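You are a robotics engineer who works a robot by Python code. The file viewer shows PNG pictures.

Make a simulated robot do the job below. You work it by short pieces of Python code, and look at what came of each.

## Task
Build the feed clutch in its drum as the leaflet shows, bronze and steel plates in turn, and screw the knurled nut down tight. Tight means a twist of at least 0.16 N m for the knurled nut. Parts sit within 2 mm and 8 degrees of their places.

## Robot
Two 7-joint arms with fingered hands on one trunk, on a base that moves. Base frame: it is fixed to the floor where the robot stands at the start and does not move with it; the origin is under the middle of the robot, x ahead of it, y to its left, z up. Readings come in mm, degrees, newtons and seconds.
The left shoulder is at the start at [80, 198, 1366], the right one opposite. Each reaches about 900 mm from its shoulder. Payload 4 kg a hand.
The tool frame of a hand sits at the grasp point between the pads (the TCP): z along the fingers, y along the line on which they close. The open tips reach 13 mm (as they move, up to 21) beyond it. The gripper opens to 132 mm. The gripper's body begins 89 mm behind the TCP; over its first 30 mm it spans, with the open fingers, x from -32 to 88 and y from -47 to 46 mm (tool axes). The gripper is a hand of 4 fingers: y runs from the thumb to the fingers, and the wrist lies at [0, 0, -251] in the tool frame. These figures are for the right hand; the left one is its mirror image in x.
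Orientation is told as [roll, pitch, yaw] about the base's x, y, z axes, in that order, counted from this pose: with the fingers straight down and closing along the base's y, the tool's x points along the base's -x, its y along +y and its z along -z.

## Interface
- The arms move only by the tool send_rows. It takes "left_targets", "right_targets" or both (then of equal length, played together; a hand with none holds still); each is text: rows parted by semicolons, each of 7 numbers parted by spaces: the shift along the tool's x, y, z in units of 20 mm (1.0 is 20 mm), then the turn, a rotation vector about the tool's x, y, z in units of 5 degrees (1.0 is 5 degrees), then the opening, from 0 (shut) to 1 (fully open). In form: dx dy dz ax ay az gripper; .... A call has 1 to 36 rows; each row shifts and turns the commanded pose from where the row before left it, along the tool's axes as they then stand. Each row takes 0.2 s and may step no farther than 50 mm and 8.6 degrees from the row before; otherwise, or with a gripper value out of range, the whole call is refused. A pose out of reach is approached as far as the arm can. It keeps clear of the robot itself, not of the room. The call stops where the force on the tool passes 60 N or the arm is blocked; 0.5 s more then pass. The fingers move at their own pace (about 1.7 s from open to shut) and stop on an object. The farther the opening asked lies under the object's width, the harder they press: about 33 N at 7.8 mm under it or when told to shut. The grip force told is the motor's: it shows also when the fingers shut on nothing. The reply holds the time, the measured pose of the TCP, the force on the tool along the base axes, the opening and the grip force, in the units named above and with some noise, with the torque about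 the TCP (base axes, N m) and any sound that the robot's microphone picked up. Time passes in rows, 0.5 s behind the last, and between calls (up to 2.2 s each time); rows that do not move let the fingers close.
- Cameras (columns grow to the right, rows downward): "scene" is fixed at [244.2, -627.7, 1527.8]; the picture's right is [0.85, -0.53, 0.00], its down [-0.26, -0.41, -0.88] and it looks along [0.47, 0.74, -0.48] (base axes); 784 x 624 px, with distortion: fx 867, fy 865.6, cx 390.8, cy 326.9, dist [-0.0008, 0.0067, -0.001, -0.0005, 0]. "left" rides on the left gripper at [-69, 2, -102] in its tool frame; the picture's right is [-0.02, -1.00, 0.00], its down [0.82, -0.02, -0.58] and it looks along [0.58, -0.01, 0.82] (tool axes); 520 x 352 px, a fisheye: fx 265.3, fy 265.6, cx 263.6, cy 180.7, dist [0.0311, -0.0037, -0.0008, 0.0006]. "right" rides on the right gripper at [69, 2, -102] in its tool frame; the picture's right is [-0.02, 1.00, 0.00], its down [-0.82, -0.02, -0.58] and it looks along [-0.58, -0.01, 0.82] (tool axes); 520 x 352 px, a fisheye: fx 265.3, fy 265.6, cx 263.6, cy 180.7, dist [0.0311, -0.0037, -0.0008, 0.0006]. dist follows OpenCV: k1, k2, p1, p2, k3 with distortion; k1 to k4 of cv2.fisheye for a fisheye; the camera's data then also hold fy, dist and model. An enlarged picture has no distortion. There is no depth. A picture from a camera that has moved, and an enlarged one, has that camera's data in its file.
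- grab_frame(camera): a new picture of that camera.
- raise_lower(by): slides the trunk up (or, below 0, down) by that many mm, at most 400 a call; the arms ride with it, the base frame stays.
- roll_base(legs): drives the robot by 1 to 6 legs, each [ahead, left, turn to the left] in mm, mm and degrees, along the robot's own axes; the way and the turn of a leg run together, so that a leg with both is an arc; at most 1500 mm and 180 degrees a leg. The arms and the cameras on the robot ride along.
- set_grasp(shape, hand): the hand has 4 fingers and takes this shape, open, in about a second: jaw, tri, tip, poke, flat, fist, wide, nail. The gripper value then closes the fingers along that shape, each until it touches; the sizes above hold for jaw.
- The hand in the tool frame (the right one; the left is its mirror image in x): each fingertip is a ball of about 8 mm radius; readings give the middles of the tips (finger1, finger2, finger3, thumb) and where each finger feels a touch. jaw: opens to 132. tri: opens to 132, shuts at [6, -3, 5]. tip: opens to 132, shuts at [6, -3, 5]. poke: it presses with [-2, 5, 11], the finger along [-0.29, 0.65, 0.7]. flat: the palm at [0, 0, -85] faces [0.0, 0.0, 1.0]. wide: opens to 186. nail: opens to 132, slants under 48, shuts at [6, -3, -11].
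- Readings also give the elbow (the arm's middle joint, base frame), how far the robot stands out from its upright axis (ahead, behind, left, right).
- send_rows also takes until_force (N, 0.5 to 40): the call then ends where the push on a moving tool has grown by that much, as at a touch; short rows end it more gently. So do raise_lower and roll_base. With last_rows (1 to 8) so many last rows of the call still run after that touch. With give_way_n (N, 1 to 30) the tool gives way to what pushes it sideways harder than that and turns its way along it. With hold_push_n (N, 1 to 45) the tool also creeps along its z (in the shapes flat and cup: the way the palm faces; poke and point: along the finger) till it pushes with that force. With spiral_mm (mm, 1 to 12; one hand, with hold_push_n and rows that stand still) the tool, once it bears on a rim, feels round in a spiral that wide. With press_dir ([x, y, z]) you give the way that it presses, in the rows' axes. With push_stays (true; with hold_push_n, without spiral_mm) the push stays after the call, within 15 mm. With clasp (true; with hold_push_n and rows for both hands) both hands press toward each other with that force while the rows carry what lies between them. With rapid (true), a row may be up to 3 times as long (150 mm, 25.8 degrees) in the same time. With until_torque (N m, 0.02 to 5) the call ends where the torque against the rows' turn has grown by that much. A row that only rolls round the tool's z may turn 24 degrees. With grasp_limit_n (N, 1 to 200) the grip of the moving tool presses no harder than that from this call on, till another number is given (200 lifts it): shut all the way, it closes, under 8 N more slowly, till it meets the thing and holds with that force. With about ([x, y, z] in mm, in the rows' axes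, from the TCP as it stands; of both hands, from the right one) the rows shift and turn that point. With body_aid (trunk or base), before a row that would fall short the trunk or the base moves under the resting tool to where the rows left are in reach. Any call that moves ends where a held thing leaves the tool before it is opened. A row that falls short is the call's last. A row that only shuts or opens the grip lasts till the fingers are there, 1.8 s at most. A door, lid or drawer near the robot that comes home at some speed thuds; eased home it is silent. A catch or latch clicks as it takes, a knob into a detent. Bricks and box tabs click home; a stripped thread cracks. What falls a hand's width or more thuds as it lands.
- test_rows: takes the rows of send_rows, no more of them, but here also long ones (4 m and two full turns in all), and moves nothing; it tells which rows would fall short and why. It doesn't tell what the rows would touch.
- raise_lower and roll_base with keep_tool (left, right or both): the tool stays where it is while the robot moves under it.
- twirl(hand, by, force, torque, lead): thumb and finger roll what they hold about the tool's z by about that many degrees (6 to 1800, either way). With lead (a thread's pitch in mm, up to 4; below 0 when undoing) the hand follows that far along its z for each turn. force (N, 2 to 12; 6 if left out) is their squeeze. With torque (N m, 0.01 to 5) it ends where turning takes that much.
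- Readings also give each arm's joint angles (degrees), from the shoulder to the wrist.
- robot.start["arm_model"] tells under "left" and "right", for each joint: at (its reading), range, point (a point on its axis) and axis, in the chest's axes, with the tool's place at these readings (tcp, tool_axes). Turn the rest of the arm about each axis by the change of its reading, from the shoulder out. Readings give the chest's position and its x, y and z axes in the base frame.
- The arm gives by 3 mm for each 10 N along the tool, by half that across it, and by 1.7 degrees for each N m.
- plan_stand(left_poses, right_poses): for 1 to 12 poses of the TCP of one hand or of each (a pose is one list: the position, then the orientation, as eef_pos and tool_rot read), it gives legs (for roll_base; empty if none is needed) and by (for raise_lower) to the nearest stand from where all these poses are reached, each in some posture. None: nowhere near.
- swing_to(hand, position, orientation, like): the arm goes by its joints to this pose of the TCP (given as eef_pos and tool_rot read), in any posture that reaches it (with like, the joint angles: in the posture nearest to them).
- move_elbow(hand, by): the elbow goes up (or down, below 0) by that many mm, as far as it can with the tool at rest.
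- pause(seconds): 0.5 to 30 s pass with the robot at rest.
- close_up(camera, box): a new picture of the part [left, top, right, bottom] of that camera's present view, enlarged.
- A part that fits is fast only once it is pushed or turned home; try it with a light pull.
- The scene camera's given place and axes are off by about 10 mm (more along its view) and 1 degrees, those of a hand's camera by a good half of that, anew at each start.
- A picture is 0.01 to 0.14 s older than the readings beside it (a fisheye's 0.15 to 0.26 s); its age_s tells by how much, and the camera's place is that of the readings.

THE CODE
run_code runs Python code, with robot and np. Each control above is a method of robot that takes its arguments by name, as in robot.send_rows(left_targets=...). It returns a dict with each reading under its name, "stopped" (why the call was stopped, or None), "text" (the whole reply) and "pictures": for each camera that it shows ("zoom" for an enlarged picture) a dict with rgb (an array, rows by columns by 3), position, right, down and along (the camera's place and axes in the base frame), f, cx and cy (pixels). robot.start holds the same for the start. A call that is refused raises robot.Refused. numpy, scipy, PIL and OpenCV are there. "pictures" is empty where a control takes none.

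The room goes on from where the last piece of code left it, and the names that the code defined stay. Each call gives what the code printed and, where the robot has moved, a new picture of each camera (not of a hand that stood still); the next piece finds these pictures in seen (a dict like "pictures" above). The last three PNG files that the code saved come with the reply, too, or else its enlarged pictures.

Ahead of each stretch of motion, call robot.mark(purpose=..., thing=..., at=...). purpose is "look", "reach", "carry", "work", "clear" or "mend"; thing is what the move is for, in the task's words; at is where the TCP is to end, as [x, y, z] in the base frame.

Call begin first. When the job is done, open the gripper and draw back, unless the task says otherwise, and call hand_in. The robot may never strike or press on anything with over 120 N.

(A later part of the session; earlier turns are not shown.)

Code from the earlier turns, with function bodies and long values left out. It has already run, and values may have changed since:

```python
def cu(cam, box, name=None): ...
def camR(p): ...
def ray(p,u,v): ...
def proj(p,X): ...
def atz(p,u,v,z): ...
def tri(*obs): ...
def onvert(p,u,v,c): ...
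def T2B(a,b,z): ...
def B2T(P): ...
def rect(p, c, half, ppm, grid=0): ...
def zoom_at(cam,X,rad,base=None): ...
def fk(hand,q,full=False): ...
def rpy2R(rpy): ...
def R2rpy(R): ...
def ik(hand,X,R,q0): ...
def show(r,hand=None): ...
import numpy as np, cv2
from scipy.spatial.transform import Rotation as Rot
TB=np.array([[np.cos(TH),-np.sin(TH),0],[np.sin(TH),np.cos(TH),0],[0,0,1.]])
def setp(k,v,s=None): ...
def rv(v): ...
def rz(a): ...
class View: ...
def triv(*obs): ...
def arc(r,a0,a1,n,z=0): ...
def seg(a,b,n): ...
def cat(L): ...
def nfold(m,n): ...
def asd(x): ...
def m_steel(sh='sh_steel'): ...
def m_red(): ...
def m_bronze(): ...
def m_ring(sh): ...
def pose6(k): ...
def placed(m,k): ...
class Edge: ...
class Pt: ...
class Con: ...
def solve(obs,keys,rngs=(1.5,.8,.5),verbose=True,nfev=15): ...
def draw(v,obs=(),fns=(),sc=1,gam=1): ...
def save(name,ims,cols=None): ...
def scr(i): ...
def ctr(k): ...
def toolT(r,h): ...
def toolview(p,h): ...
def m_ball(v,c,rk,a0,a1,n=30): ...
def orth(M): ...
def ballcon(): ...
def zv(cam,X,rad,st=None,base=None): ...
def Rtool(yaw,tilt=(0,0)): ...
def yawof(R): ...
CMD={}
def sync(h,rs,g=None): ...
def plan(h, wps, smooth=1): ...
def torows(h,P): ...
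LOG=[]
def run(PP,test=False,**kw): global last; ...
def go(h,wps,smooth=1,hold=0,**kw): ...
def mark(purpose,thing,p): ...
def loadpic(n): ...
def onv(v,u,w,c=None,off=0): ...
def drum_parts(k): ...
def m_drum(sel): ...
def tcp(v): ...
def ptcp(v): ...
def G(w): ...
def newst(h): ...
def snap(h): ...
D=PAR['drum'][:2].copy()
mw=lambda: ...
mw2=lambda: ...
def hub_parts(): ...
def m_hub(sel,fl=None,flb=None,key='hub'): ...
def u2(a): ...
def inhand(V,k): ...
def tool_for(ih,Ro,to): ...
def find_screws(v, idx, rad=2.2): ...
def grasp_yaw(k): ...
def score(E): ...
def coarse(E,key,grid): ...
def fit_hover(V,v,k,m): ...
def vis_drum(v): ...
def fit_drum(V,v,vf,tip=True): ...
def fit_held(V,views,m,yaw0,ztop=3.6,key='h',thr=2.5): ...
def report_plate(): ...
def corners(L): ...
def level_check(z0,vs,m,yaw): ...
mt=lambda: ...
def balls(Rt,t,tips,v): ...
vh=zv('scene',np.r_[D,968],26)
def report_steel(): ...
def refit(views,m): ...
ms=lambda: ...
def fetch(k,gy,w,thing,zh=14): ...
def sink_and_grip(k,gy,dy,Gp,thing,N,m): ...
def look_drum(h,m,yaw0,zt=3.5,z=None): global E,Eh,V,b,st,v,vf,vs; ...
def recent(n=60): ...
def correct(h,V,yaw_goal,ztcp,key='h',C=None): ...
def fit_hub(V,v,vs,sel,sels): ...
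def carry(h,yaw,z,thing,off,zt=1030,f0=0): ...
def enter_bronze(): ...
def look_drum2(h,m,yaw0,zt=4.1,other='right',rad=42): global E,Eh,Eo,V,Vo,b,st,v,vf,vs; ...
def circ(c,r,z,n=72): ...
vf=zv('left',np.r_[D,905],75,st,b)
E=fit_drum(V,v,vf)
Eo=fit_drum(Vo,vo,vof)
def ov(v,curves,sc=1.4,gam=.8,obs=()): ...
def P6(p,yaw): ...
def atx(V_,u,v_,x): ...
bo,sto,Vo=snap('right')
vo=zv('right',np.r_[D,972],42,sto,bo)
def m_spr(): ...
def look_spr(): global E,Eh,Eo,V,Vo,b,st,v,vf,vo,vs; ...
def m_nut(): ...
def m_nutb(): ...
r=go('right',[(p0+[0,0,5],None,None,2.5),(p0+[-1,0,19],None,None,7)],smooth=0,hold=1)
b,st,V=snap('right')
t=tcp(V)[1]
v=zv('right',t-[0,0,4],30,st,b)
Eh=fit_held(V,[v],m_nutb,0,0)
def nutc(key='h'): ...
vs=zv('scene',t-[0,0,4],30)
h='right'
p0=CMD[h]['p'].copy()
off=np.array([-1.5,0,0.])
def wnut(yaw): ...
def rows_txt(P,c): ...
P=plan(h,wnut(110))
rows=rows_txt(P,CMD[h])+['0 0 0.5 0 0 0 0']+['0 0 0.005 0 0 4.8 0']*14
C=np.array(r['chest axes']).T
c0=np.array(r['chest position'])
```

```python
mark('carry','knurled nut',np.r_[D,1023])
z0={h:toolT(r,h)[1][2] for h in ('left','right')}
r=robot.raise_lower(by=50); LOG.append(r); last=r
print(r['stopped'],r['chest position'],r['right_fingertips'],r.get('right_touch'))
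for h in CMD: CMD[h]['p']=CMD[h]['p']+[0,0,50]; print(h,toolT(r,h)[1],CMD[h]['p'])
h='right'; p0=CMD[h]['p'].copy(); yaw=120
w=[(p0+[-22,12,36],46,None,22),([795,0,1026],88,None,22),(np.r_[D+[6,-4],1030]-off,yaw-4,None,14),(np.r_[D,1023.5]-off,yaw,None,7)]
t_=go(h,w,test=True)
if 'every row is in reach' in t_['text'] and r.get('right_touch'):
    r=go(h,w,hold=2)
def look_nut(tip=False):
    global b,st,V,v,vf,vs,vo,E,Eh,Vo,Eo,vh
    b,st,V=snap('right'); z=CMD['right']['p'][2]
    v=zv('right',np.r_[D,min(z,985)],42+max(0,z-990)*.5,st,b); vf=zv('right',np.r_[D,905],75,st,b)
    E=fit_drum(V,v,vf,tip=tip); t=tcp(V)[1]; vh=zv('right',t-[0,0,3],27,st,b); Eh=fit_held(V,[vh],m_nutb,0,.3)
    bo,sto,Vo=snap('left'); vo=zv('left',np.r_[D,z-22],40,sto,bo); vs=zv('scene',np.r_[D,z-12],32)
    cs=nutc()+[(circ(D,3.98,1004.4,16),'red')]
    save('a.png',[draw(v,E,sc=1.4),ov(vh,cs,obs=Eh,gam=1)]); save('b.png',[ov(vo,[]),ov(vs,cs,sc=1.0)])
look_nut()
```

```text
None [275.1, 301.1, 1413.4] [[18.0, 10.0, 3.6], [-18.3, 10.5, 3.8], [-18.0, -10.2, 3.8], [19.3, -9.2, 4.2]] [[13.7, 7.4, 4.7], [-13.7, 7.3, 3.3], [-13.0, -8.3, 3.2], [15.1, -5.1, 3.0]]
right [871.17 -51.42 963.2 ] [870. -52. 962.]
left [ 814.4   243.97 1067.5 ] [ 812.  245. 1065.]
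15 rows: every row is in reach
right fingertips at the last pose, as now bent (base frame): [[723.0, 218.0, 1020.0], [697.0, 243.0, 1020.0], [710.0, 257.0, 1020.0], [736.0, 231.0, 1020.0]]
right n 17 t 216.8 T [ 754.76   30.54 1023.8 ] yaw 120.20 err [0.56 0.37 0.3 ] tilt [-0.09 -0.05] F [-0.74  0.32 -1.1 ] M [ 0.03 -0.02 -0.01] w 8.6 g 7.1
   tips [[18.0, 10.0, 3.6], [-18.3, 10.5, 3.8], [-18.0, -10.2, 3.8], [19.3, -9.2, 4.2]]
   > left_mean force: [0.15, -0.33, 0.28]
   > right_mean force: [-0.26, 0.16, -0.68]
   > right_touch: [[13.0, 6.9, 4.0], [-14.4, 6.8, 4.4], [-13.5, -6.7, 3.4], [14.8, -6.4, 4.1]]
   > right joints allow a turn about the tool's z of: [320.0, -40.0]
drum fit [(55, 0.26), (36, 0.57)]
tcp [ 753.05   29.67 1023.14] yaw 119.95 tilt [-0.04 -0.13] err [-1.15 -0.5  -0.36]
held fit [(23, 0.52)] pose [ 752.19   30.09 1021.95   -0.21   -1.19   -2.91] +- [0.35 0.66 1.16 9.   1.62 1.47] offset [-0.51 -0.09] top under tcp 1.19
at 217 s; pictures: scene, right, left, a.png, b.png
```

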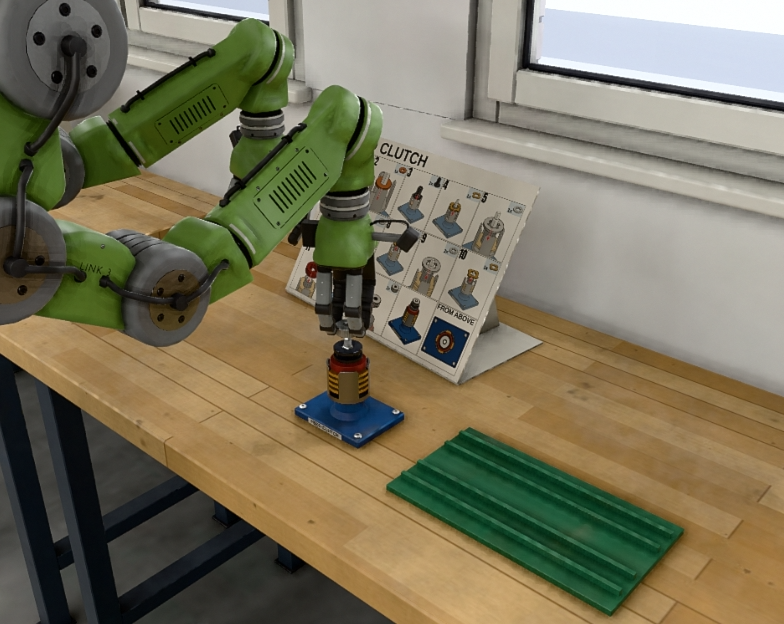

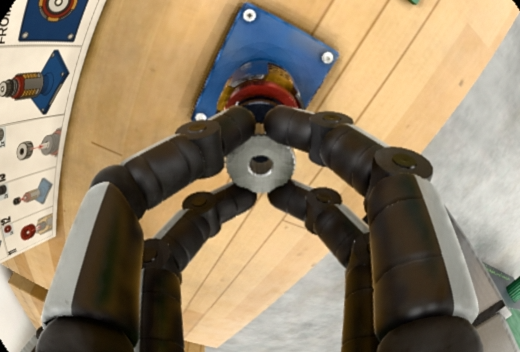

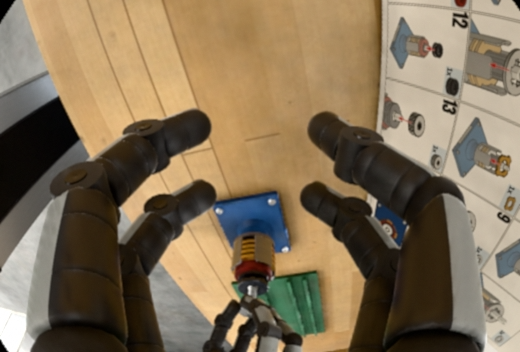

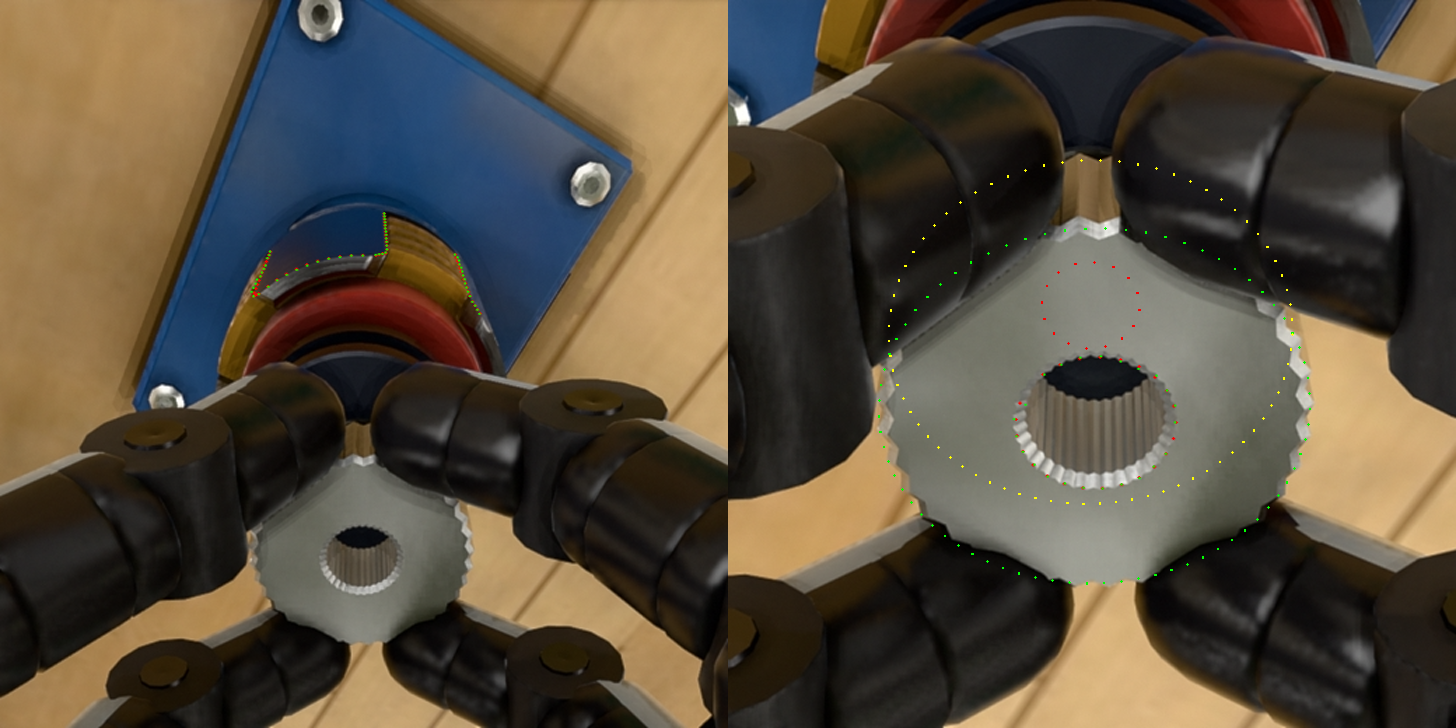

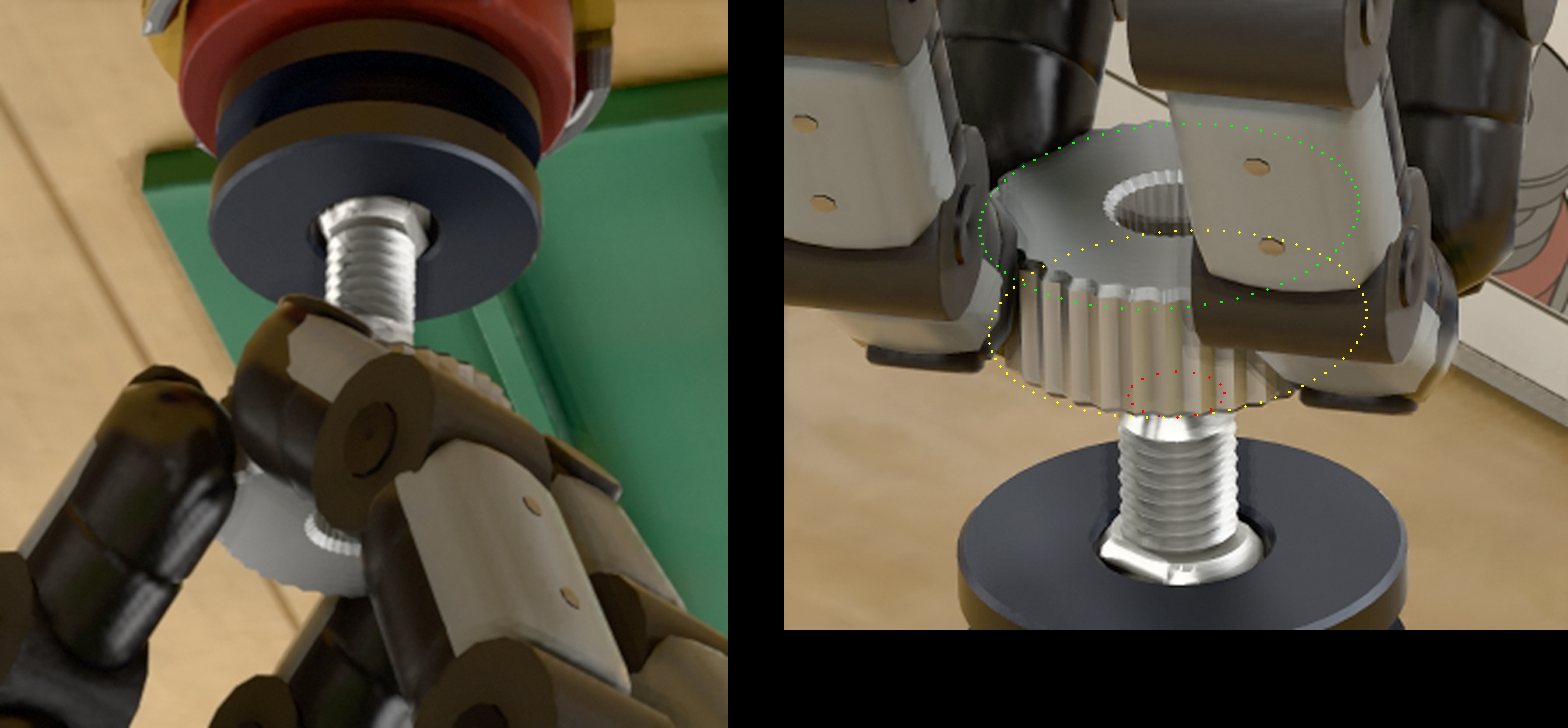

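```python
p=CMD['right']['p']+[-.15,.3,0]; mark('carry','knurled nut',np.r_[D,1013])
r=go('right',[(p+[0,0,-5],None,None,2.5),(p+[0,0,-14],None,None,1.0)],smooth=0,until_force=3,hold=1)
look_nut()
```

```text
right n 13 t 219.8 T [ 753.8    31.55 1010.9 ] yaw 120.10 err [-0.25  1.07  1.4 ] tilt [-0.09 -0.05] F [ 0.89  0.58 -0.8 ] M [ 0.   -0.02  0.01] w 8.2 g 7.1
   tips [[18.0, 10.0, 3.6], [-18.3, 10.5, 3.8], [-18.0, -10.2, 3.8], [19.3, -9.2, 4.2]]
STOPPED: stopped in row 13 (right hand): the force on the tool changed by as much as was asked; the commanded pose now lies on the row's line, as far along as the tool got
   > right_touch: [[13.3, 8.2, 3.9], [-13.9, 6.7, 4.4], [-12.9, -7.9, 4.5], [14.7, -6.0, 3.8]]
   > right joints allow a turn about the tool's z of: [330.0, -40.0]
   > stopped in row 13 (right hand): the force on the tool changed by as much as was asked; the commanded pose now lies on the row's line, as far along as the tool got
drum fit [(57, 0.31), (30, 0.55)]
tcp [ 753.14   30.28 1009.89] yaw 119.91 tilt [-0.13 -0.18] err [-0.91 -0.2   0.39]
held fit [(23, 0.57)] pose [ 752.58   30.41 1009.04   -0.14   -2.22   -1.78] +- [0.32 0.62 1.08 9.   1.48 1.5 ] offset [-0.12  0.23] top under tcp 0.85
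at 220 s; pictures: scene, right, a.png, b.png
```

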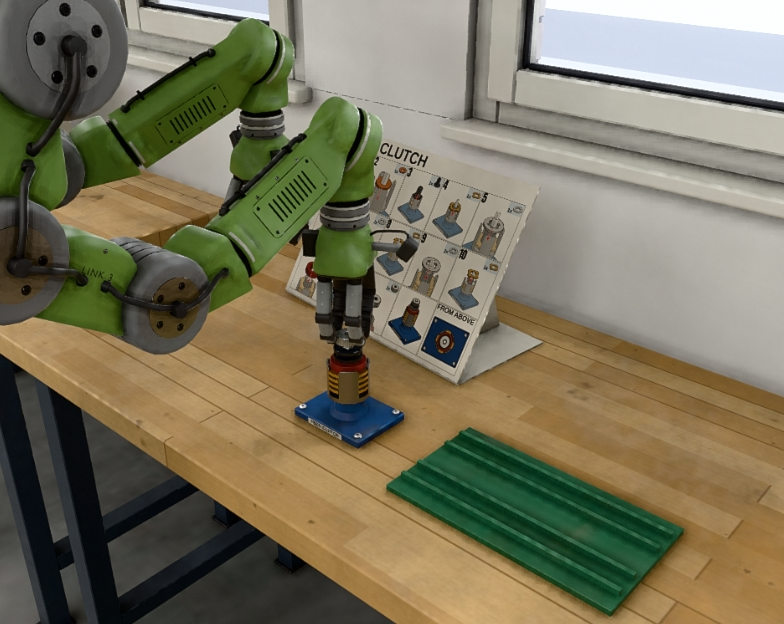

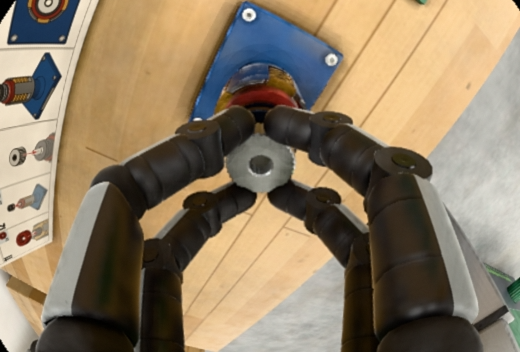

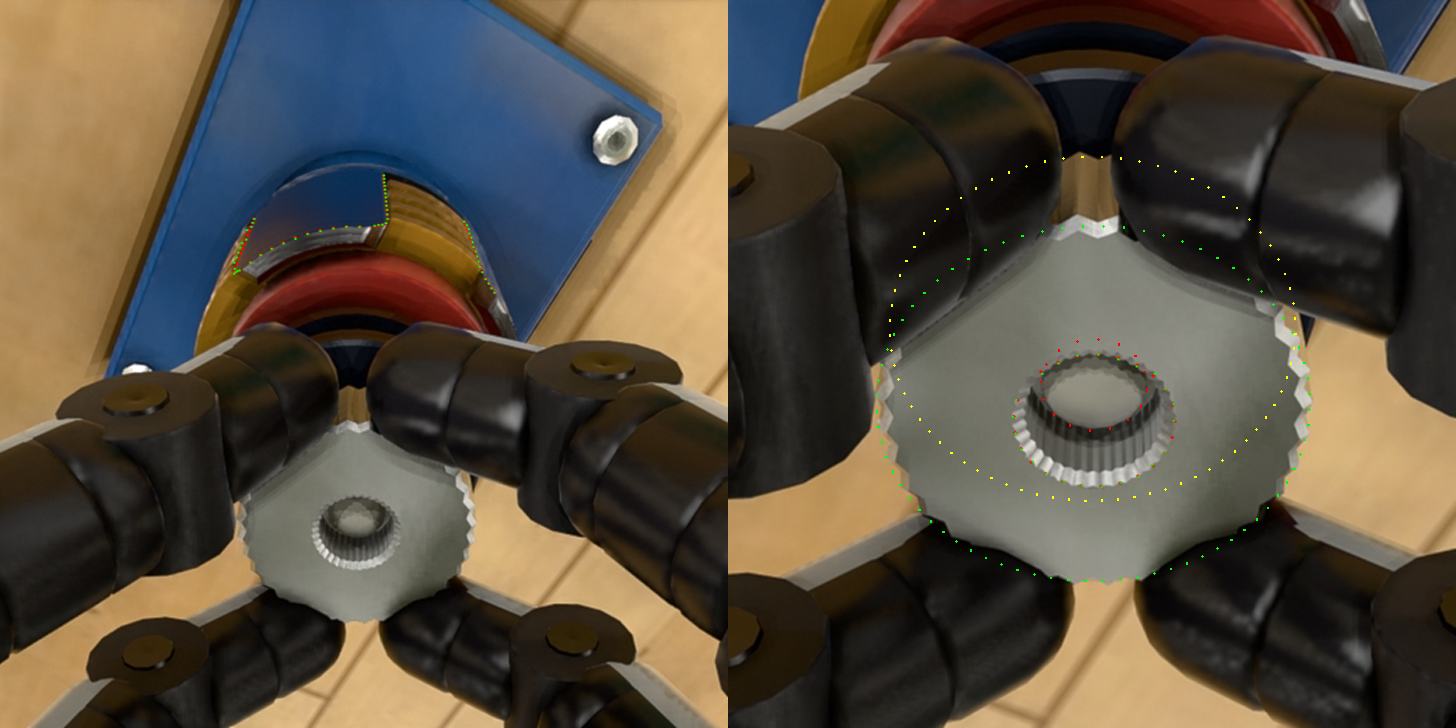

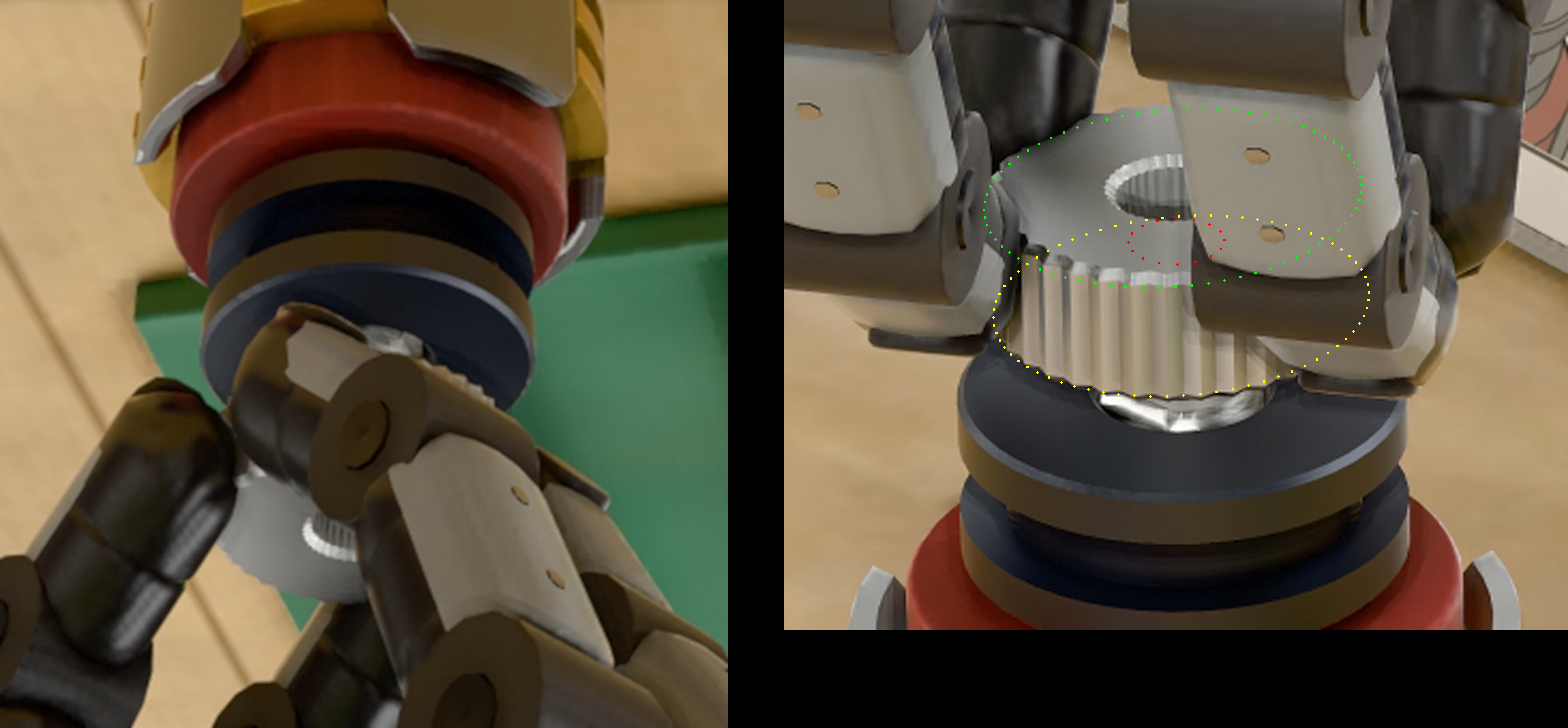

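```python
def rep(r,h='right'):
    global last; last=r; LOG.append(r); R,t=toolT(r,h)
    print('t',r['t'],'T',t,'yaw %.1f'%yawof(R),'tilt',np.degrees(R[:2,2]),'F',np.array(r[h+'_contact_force'])@TB,'M',np.array(r[h+'_moment'])@TB,'w',r[h+'_gripper_width'],'g',r[h+'_grasp_force'],'j',r[h+'_joint angles'])
    print('   tips',r[h+'_fingertips'])
    known=('t:','left_','right_eef','right_tool','right_contact','right_moment','right_grip','right_grasp','right_shape','right_fingertips','right_joint a','right_elbow','trunk','robot x','stands','chest')
    for l in r['text'].split('\n'):
        if not l.startswith(known): print('   >',l)
    CMD[h]['p']=t.copy(); CMD[h]['R']=Rtool(yawof(R)); return r
mark('work','knurled nut',np.r_[D,1008.5])
rows=['0 0 0 0 0 0 0']*2+['0 0 0 0 0 2.4 0']*2+['0 0 0 0 0 4.8 0']*12
r=rep(robot.send_rows(right_targets='; '.join(rows),hold_push_n=2.5,until_torque=0.12))
look_nut()
```

```text
t 223.5 T [ 753.34   29.6  1009.6 ] yaw 167.9 tilt [-0.31 -0.03] F [-1.94 -2.04  1.9 ] M [ 0.03 -0.01  0.  ] w 7.8 g 6.7 j [-14.3, -37.0, 96.5, 42.9, 46.0, -128.5, 152.0]
   tips [[18.0, 10.0, 3.6], [-18.3, 10.5, 3.8], [-18.0, -10.2, 3.8], [19.3, -9.2, 4.2]]
   > right_touch: [[13.9, 7.4, 3.9], [-14.4, 6.3, 3.3], [-13.5, -8.7, 4.8], [14.8, -6.4, 3.4]]
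   > right joints allow a turn about the tool's z of: [20.0, -350.0]
drum fit [(39, 0.63), (23, 0.7)]
tcp [ 753.5    31.15 1008.02] yaw 167.97 tilt [-0.25  0.07] err [ 0.15  1.55 -1.58]
held fit [(23, 0.45)] pose [ 752.24   31.19 1006.32   -0.29    1.32   -2.26] +- [0.69 0.19 1.08 8.99 1.62 1.52] offset [-0.46  1.01] top under tcp 1.70
at 224 s; pictures: scene, right, a.png, b.png
```

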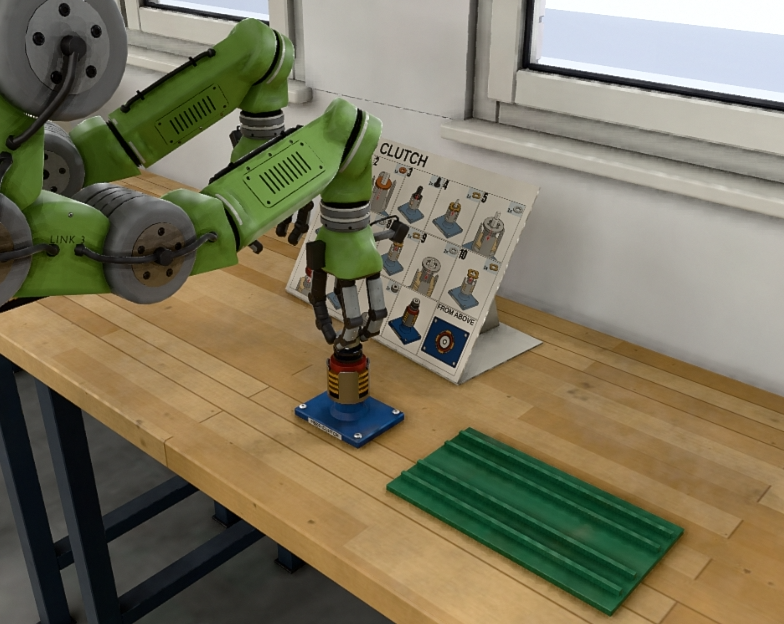

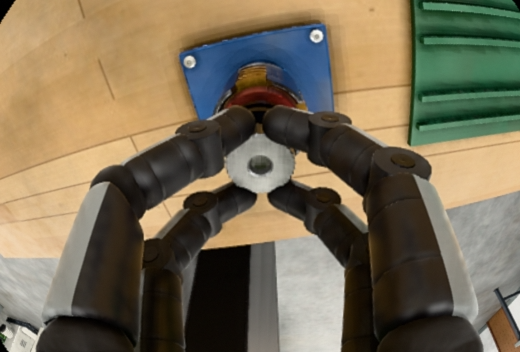

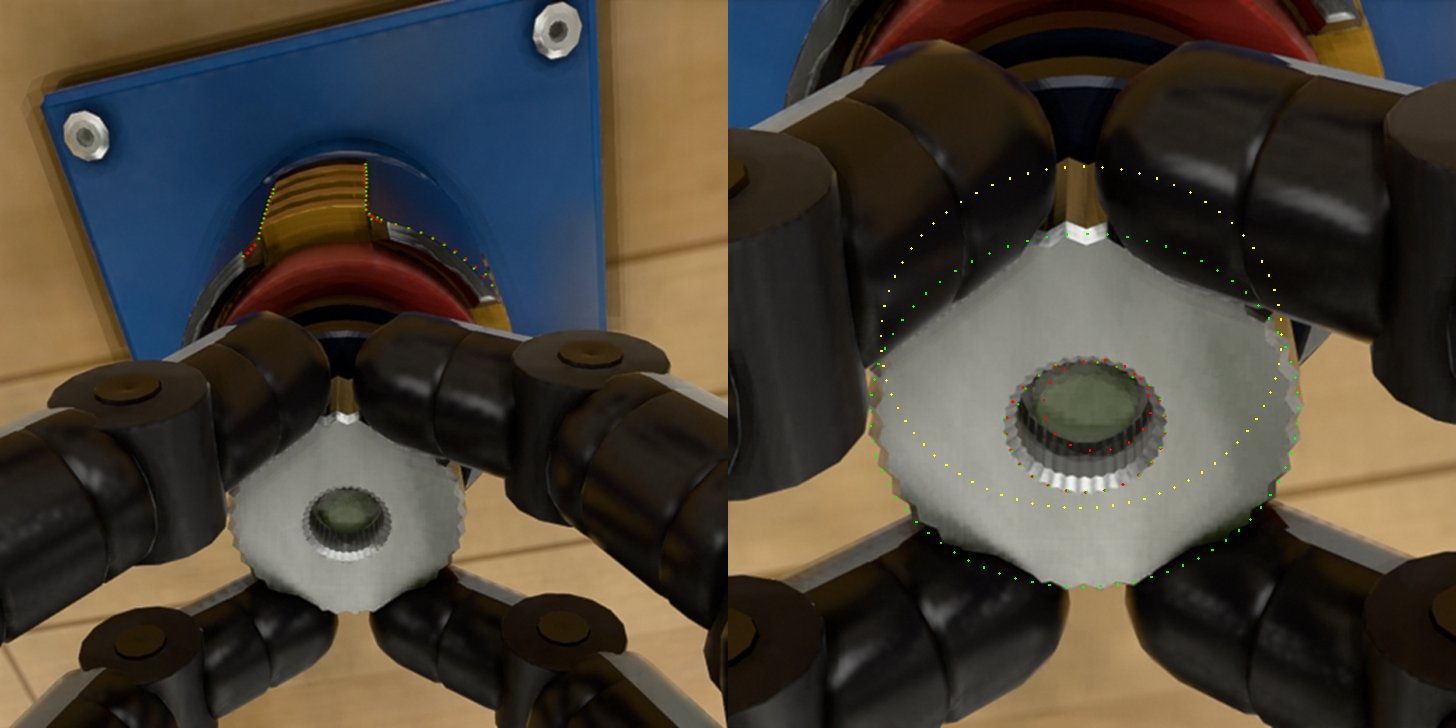

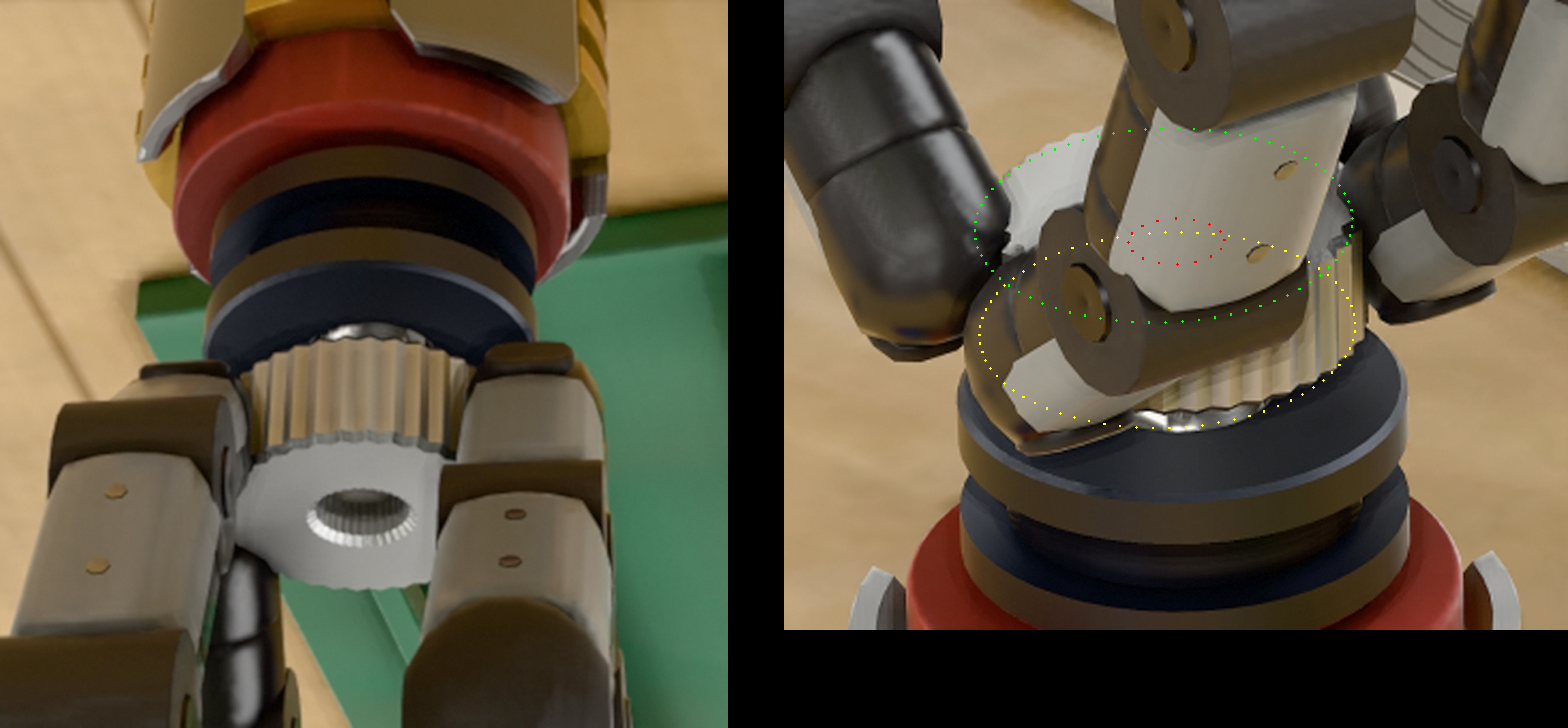

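```python
def cycle(back,shift,n=12,tq=0.1,lim=7,feed=1.5):
    # open, wind back, grip, turn clockwise
    y=yawof(CMD['right']['R']); g=G(25); rows=['0 0 0 0 0 0 %.3f'%g]; left=back
    while left>8.01:
        a=min(24,left-8); rows.append('0 0 0 0 0 %.4f %.3f'%(-a/5,g)); left-=a; y+=a
    d=Rtool(y).T@np.array(shift,float)/20
    rows.append('%.4f %.4f %.4f 0 0 %.4f %.3f'%(*d,-left/5,g)); rows.append('0 0 0 0 0 0 0')
    r=robot.send_rows(right_targets='; '.join(rows),grasp_limit_n=lim); rep(r); assert not r['stopped']
    if n:
        r=robot.send_rows(right_targets='; '.join(['0 0 %.4f 0 0 4.8 0'%(feed/15/20)]*n),until_torque=tq); rep(r)
    return r
def nut_z(vs=None,show=True):
    vs=zv('scene',np.r_[D,996],30); bo,sto,Vo=snap('left'); vo=zv('left',np.r_[D,995],36,sto,bo)
    if show: save('b.png',[ov(vo,[]),ov(vs,[(circ(D,15.7,z),c) for z,c in ((990.7,'yellow'),(1001.0,'lime'))],sc=1.0)])
    return vs
mark('work','knurled nut',np.r_[D,1007])
try: r=cycle(312,[-.4,-.5,.5])
except robot.Refused as e_: print('refused',e_)
vs=nut_z()
```

```text
t 229.2 T [ 753.34   30.33 1007.4 ] yaw 119.9 tilt [-0.36  0.02] F [-1.63  0.47  0.3 ] M [-0.01  0.04 -0.02] w 8.1 g 5.3 j [-14.1, -20.4, 60.0, 76.3, 67.9, -157.0, -138.3]
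   tips [[18.2, 10.5, 4.3], [-17.9, 10.7, 5.2], [-18.3, -12.3, 5.3], [18.9, -9.8, 4.2]]
   > right_touch: [[13.6, 6.7, 4.6], [-13.6, 9.4, 5.2], [-14.2, -8.6, 4.7], [13.2, -7.9, 3.8]]
   > right joints allow a turn about the tool's z of: [330.0, -40.0]
t 232.1 T [ 754.46   30.94 1008.9 ] yaw -167.8 tilt [-0.29 -0.06] F [-0.06 -0.19  1.4 ] M [-0.01  0.01  0.02] w 7.3 g 7.2 j [-14.2, -34.0, 88.0, 51.9, 50.0, -134.4, 131.8]
   tips [[17.2, 8.2, 4.0], [-18.2, 10.4, 4.1], [-17.8, -10.1, 5.1], [18.9, -9.8, 4.2]]
   > right_touch: [[13.6, 5.3, 4.1], [-13.5, 7.3, 3.8], [-13.5, -6.9, 4.8], [13.7, -6.9, 4.5]]
   > right joints allow a turn about the tool's z of: [40.0, -320.0]
at 232 s; pictures: scene, right, b.png
```

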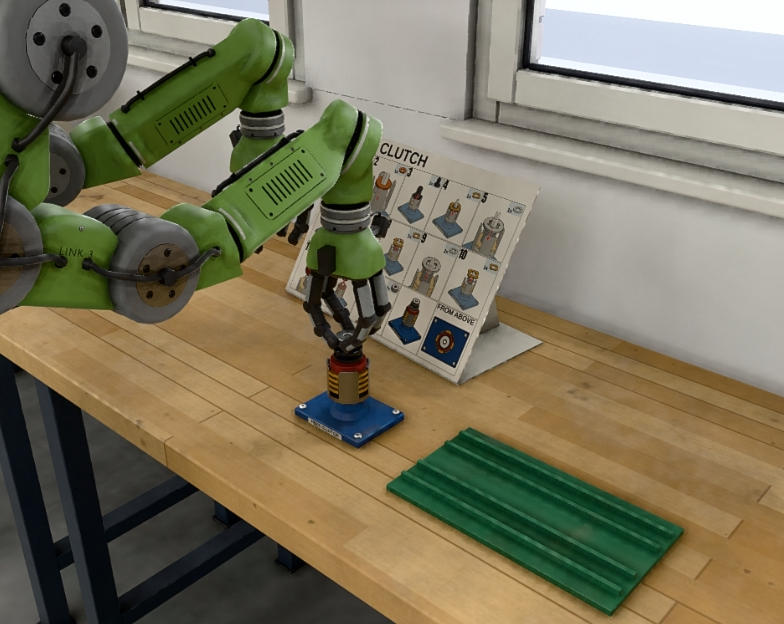

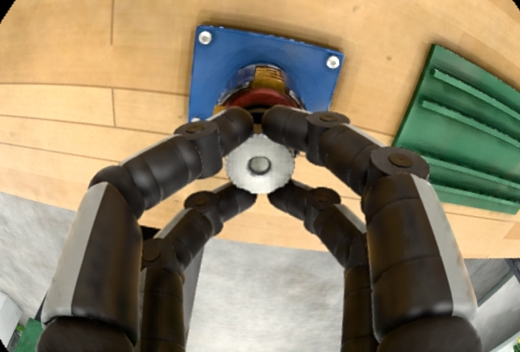

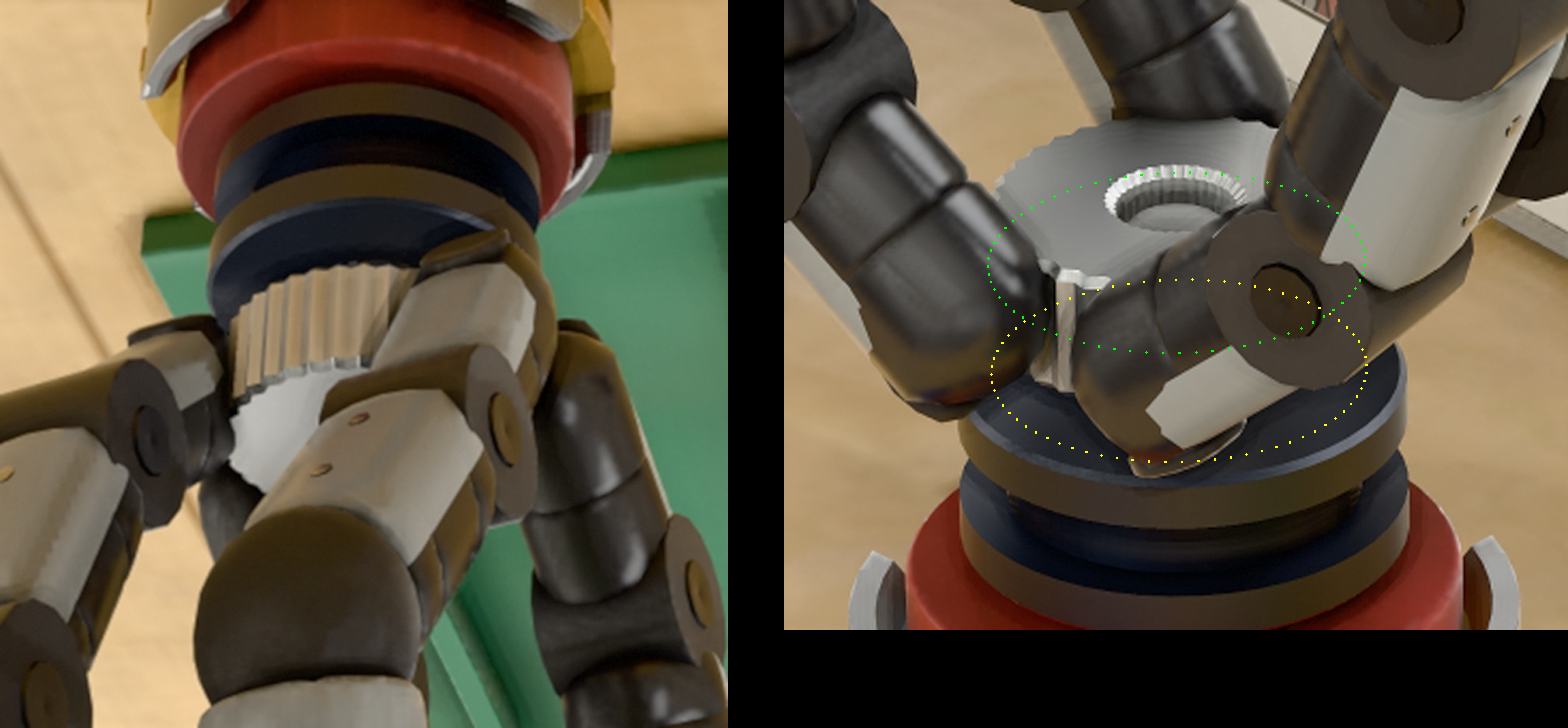

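```python
def vis_tcp():
    global b,st,V,v,vf,vh
    b,st,V=snap('right'); v=zv('right',np.r_[D,985],48,st,b); vf=zv('right',np.r_[D,905],75,st,b)
    E=fit_drum(V,v,vf,tip=False); return tcp(V)[1]
t=vis_tcp()
mark('work','knurled nut',np.r_[D,1005])
r=cycle(288,[-.3,-.1,1.0]); t=vis_tcp()
if not r['stopped']:
    r=cycle(288,[0,0,.7]); t=vis_tcp()
vs=nut_z()
```

```text
drum fit [(45, 0.93), (22, 0.9)]
tcp [ 755.6    30.99 1006.04] yaw -167.94 tilt [-0.06 -0.  ] err [ 1.15  0.04 -2.86]
t 237.3 T [ 754.55   30.92 1009.  ] yaw 120.1 tilt [-0.22 -0.01] F [-0.45  0.23 -0.2 ] M [-0.    0.02  0.01] w 9.0 g 5.1 j [-14.2, -16.5, 52.4, 82.0, 73.9, -163.5, -132.4]
   tips [[18.3, 9.9, 4.7], [-18.0, 12.5, 5.6], [-17.7, -12.7, 4.5], [18.8, -11.1, 5.3]]
   > right_touch: [[13.1, 7.4, 5.0], [-13.8, 7.7, 5.1], [-14.0, -9.2, 5.1], [13.5, -6.5, 5.4]]
   > right joints allow a turn about the tool's z of: [330.0, -40.0]
t 240.2 T [ 754.76   30.54 1007.6 ] yaw -168.4 tilt [-0.2  -0.04] F [3.55 2.21 0.7 ] M [ 0.01 -0.    0.04] w 8.2 g 6.7 j [-14.2, -33.8, 87.3, 52.0, 49.5, -133.8, 131.8]
   tips [[16.8, 7.6, 3.5], [-17.7, 12.3, 4.2], [-17.8, -11.3, 4.7], [18.2, -7.7, 2.8]]
   > right_touch: [[12.9, 5.9, 4.2], [-13.6, 7.5, 4.2], [-15.6, -9.0, 5.1], [13.8, -6.6, 3.6]]
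   > right joints allow a turn about the tool's z of: [40.0, -320.0]
drum fit [(45, 0.69), (27, 1.06)]
tcp [ 756.13   31.35 1007.34] yaw -168.57 tilt [-0.3  -0.03] err [ 1.37  0.81 -0.26]
t 245.8 T [ 753.01   30.63 1008.  ] yaw 119.9 tilt [-0.17 -0.1 ] F [-0.54 -0.05 -2.3 ] M [-0.01  0.   -0.03] w 9.0 g 7.2 j [-14.3, -20.5, 59.2, 76.4, 65.4, -154.3, -140.6]
   tips [[17.5, 10.0, 5.2], [-17.8, 9.6, 4.0], [-17.5, -10.4, 5.0], [19.5, -10.1, 4.4]]
   > right_touch: [[13.8, 7.4, 5.0], [-13.6, 6.8, 4.5], [-14.3, -8.0, 4.9], [14.5, -8.3, 3.9]]
   > right joints allow a turn about the tool's z of: [330.0, -40.0]
t 248.8 T [ 754.41   30.43 1007.  ] yaw -168.0 tilt [-0.27 -0.16] F [ 0.87 -0.25 -0.3 ] M [ 0.01 -0.01  0.03] w 9.1 g 7.4 j [-14.3, -34.0, 87.4, 52.2, 49.5, -134.0, 131.6]
   tips [[18.3, 8.3, 3.8], [-17.8, 9.6, 4.0], [-17.7, -10.3, 4.9], [19.5, -10.1, 4.4]]
   > right_touch: [[14.0, 6.5, 4.1], [-13.5, 6.7, 3.7], [-14.0, -7.2, 4.6], [14.7, -6.4, 3.9]]
   > right joints allow a turn about the tool's z of: [40.0, -320.0]
drum fit [(51, 0.54), (35, 0.96)]
tcp [ 752.99   30.01 1006.36] yaw -168.11 tilt [-0.27 -0.16] err [-1.42 -0.42 -0.64]
at 249 s; pictures: scene, b.png
```

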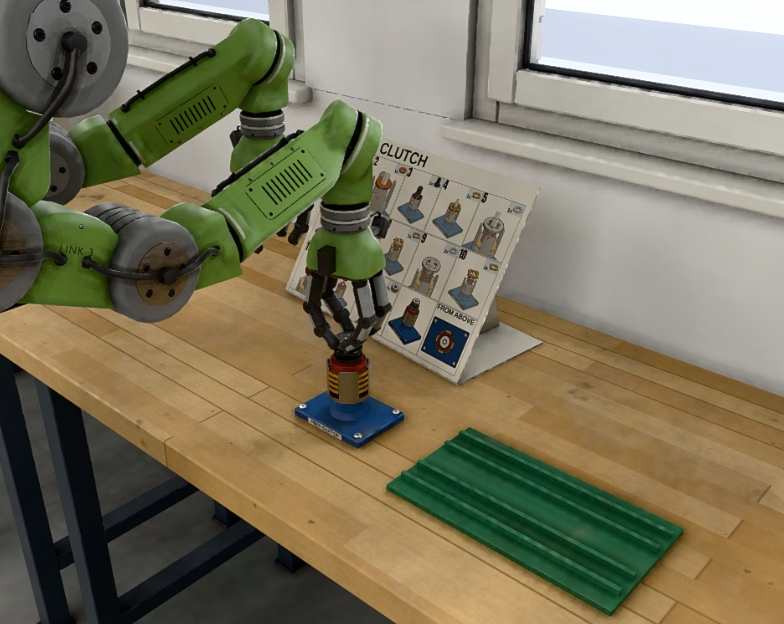

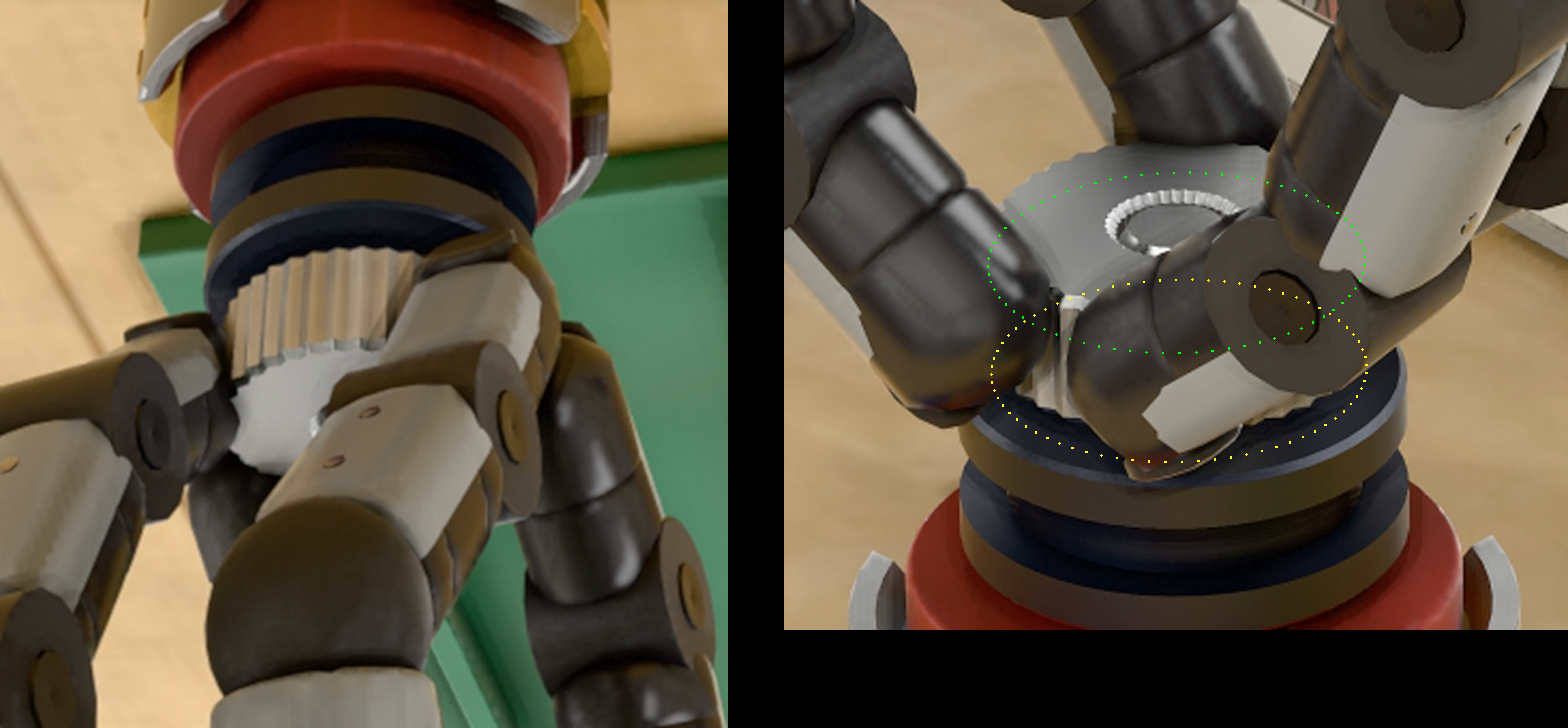

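```python
mark('work','knurled nut',np.r_[D,1005])
r=cycle(288,[0,0,0]); t=vis_tcp()
vs=nut_z()
```

```text
t 253.9 T [ 752.55   30.45 1008.4 ] yaw 119.9 tilt [-0.4  -0.11] F [-0.22  0.69  0.4 ] M [ 0.02 -0.06  0.  ] w 8.9 g 6.7 j [-14.4, -18.7, 55.9, 78.8, 67.9, -157.3, -137.8]
   tips [[18.0, 11.9, 5.2], [-18.0, 10.6, 4.7], [-17.6, -12.5, 5.0], [18.9, -12.1, 5.8]]
   > right_touch: [[14.1, 8.0, 4.5], [-13.5, 7.4, 4.8], [-13.8, -8.6, 4.5], [12.7, -7.9, 4.6]]
   > right joints allow a turn about the tool's z of: [330.0, -40.0]
t 257.1 T [ 752.44   30.07 1006.  ] yaw -162.3 tilt [-0.38  0.19] F [-1.94 -0.59  0.9 ] M [ 0.01 -0.01  0.01] w 8.3 g 6.7 j [-14.0, -37.5, 95.8, 42.6, 44.7, -126.2, 120.5]
   tips [[18.1, 9.5, 3.5], [-17.8, 5.9, 4.2], [-18.1, -7.8, 3.5], [19.7, -11.1, 5.0]]
   > right_touch: [[12.9, 6.9, 3.6], [-14.3, 4.6, 4.2], [-14.2, -6.8, 2.7], [14.4, -9.3, 4.7]]
   > right joints allow a turn about the tool's z of: [50.0, -320.0]
   > stopped in row 12 (right hand): the torque grew by the amount asked; the commanded pose is now the measured one
drum fit [(49, 0.46), (38, 0.68)]
tcp [ 752.24   29.13 1005.97] yaw -162.45 tilt [-0.3   0.05] err [-0.2  -0.94 -0.03]
at 257 s; pictures: scene, right, b.png
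```

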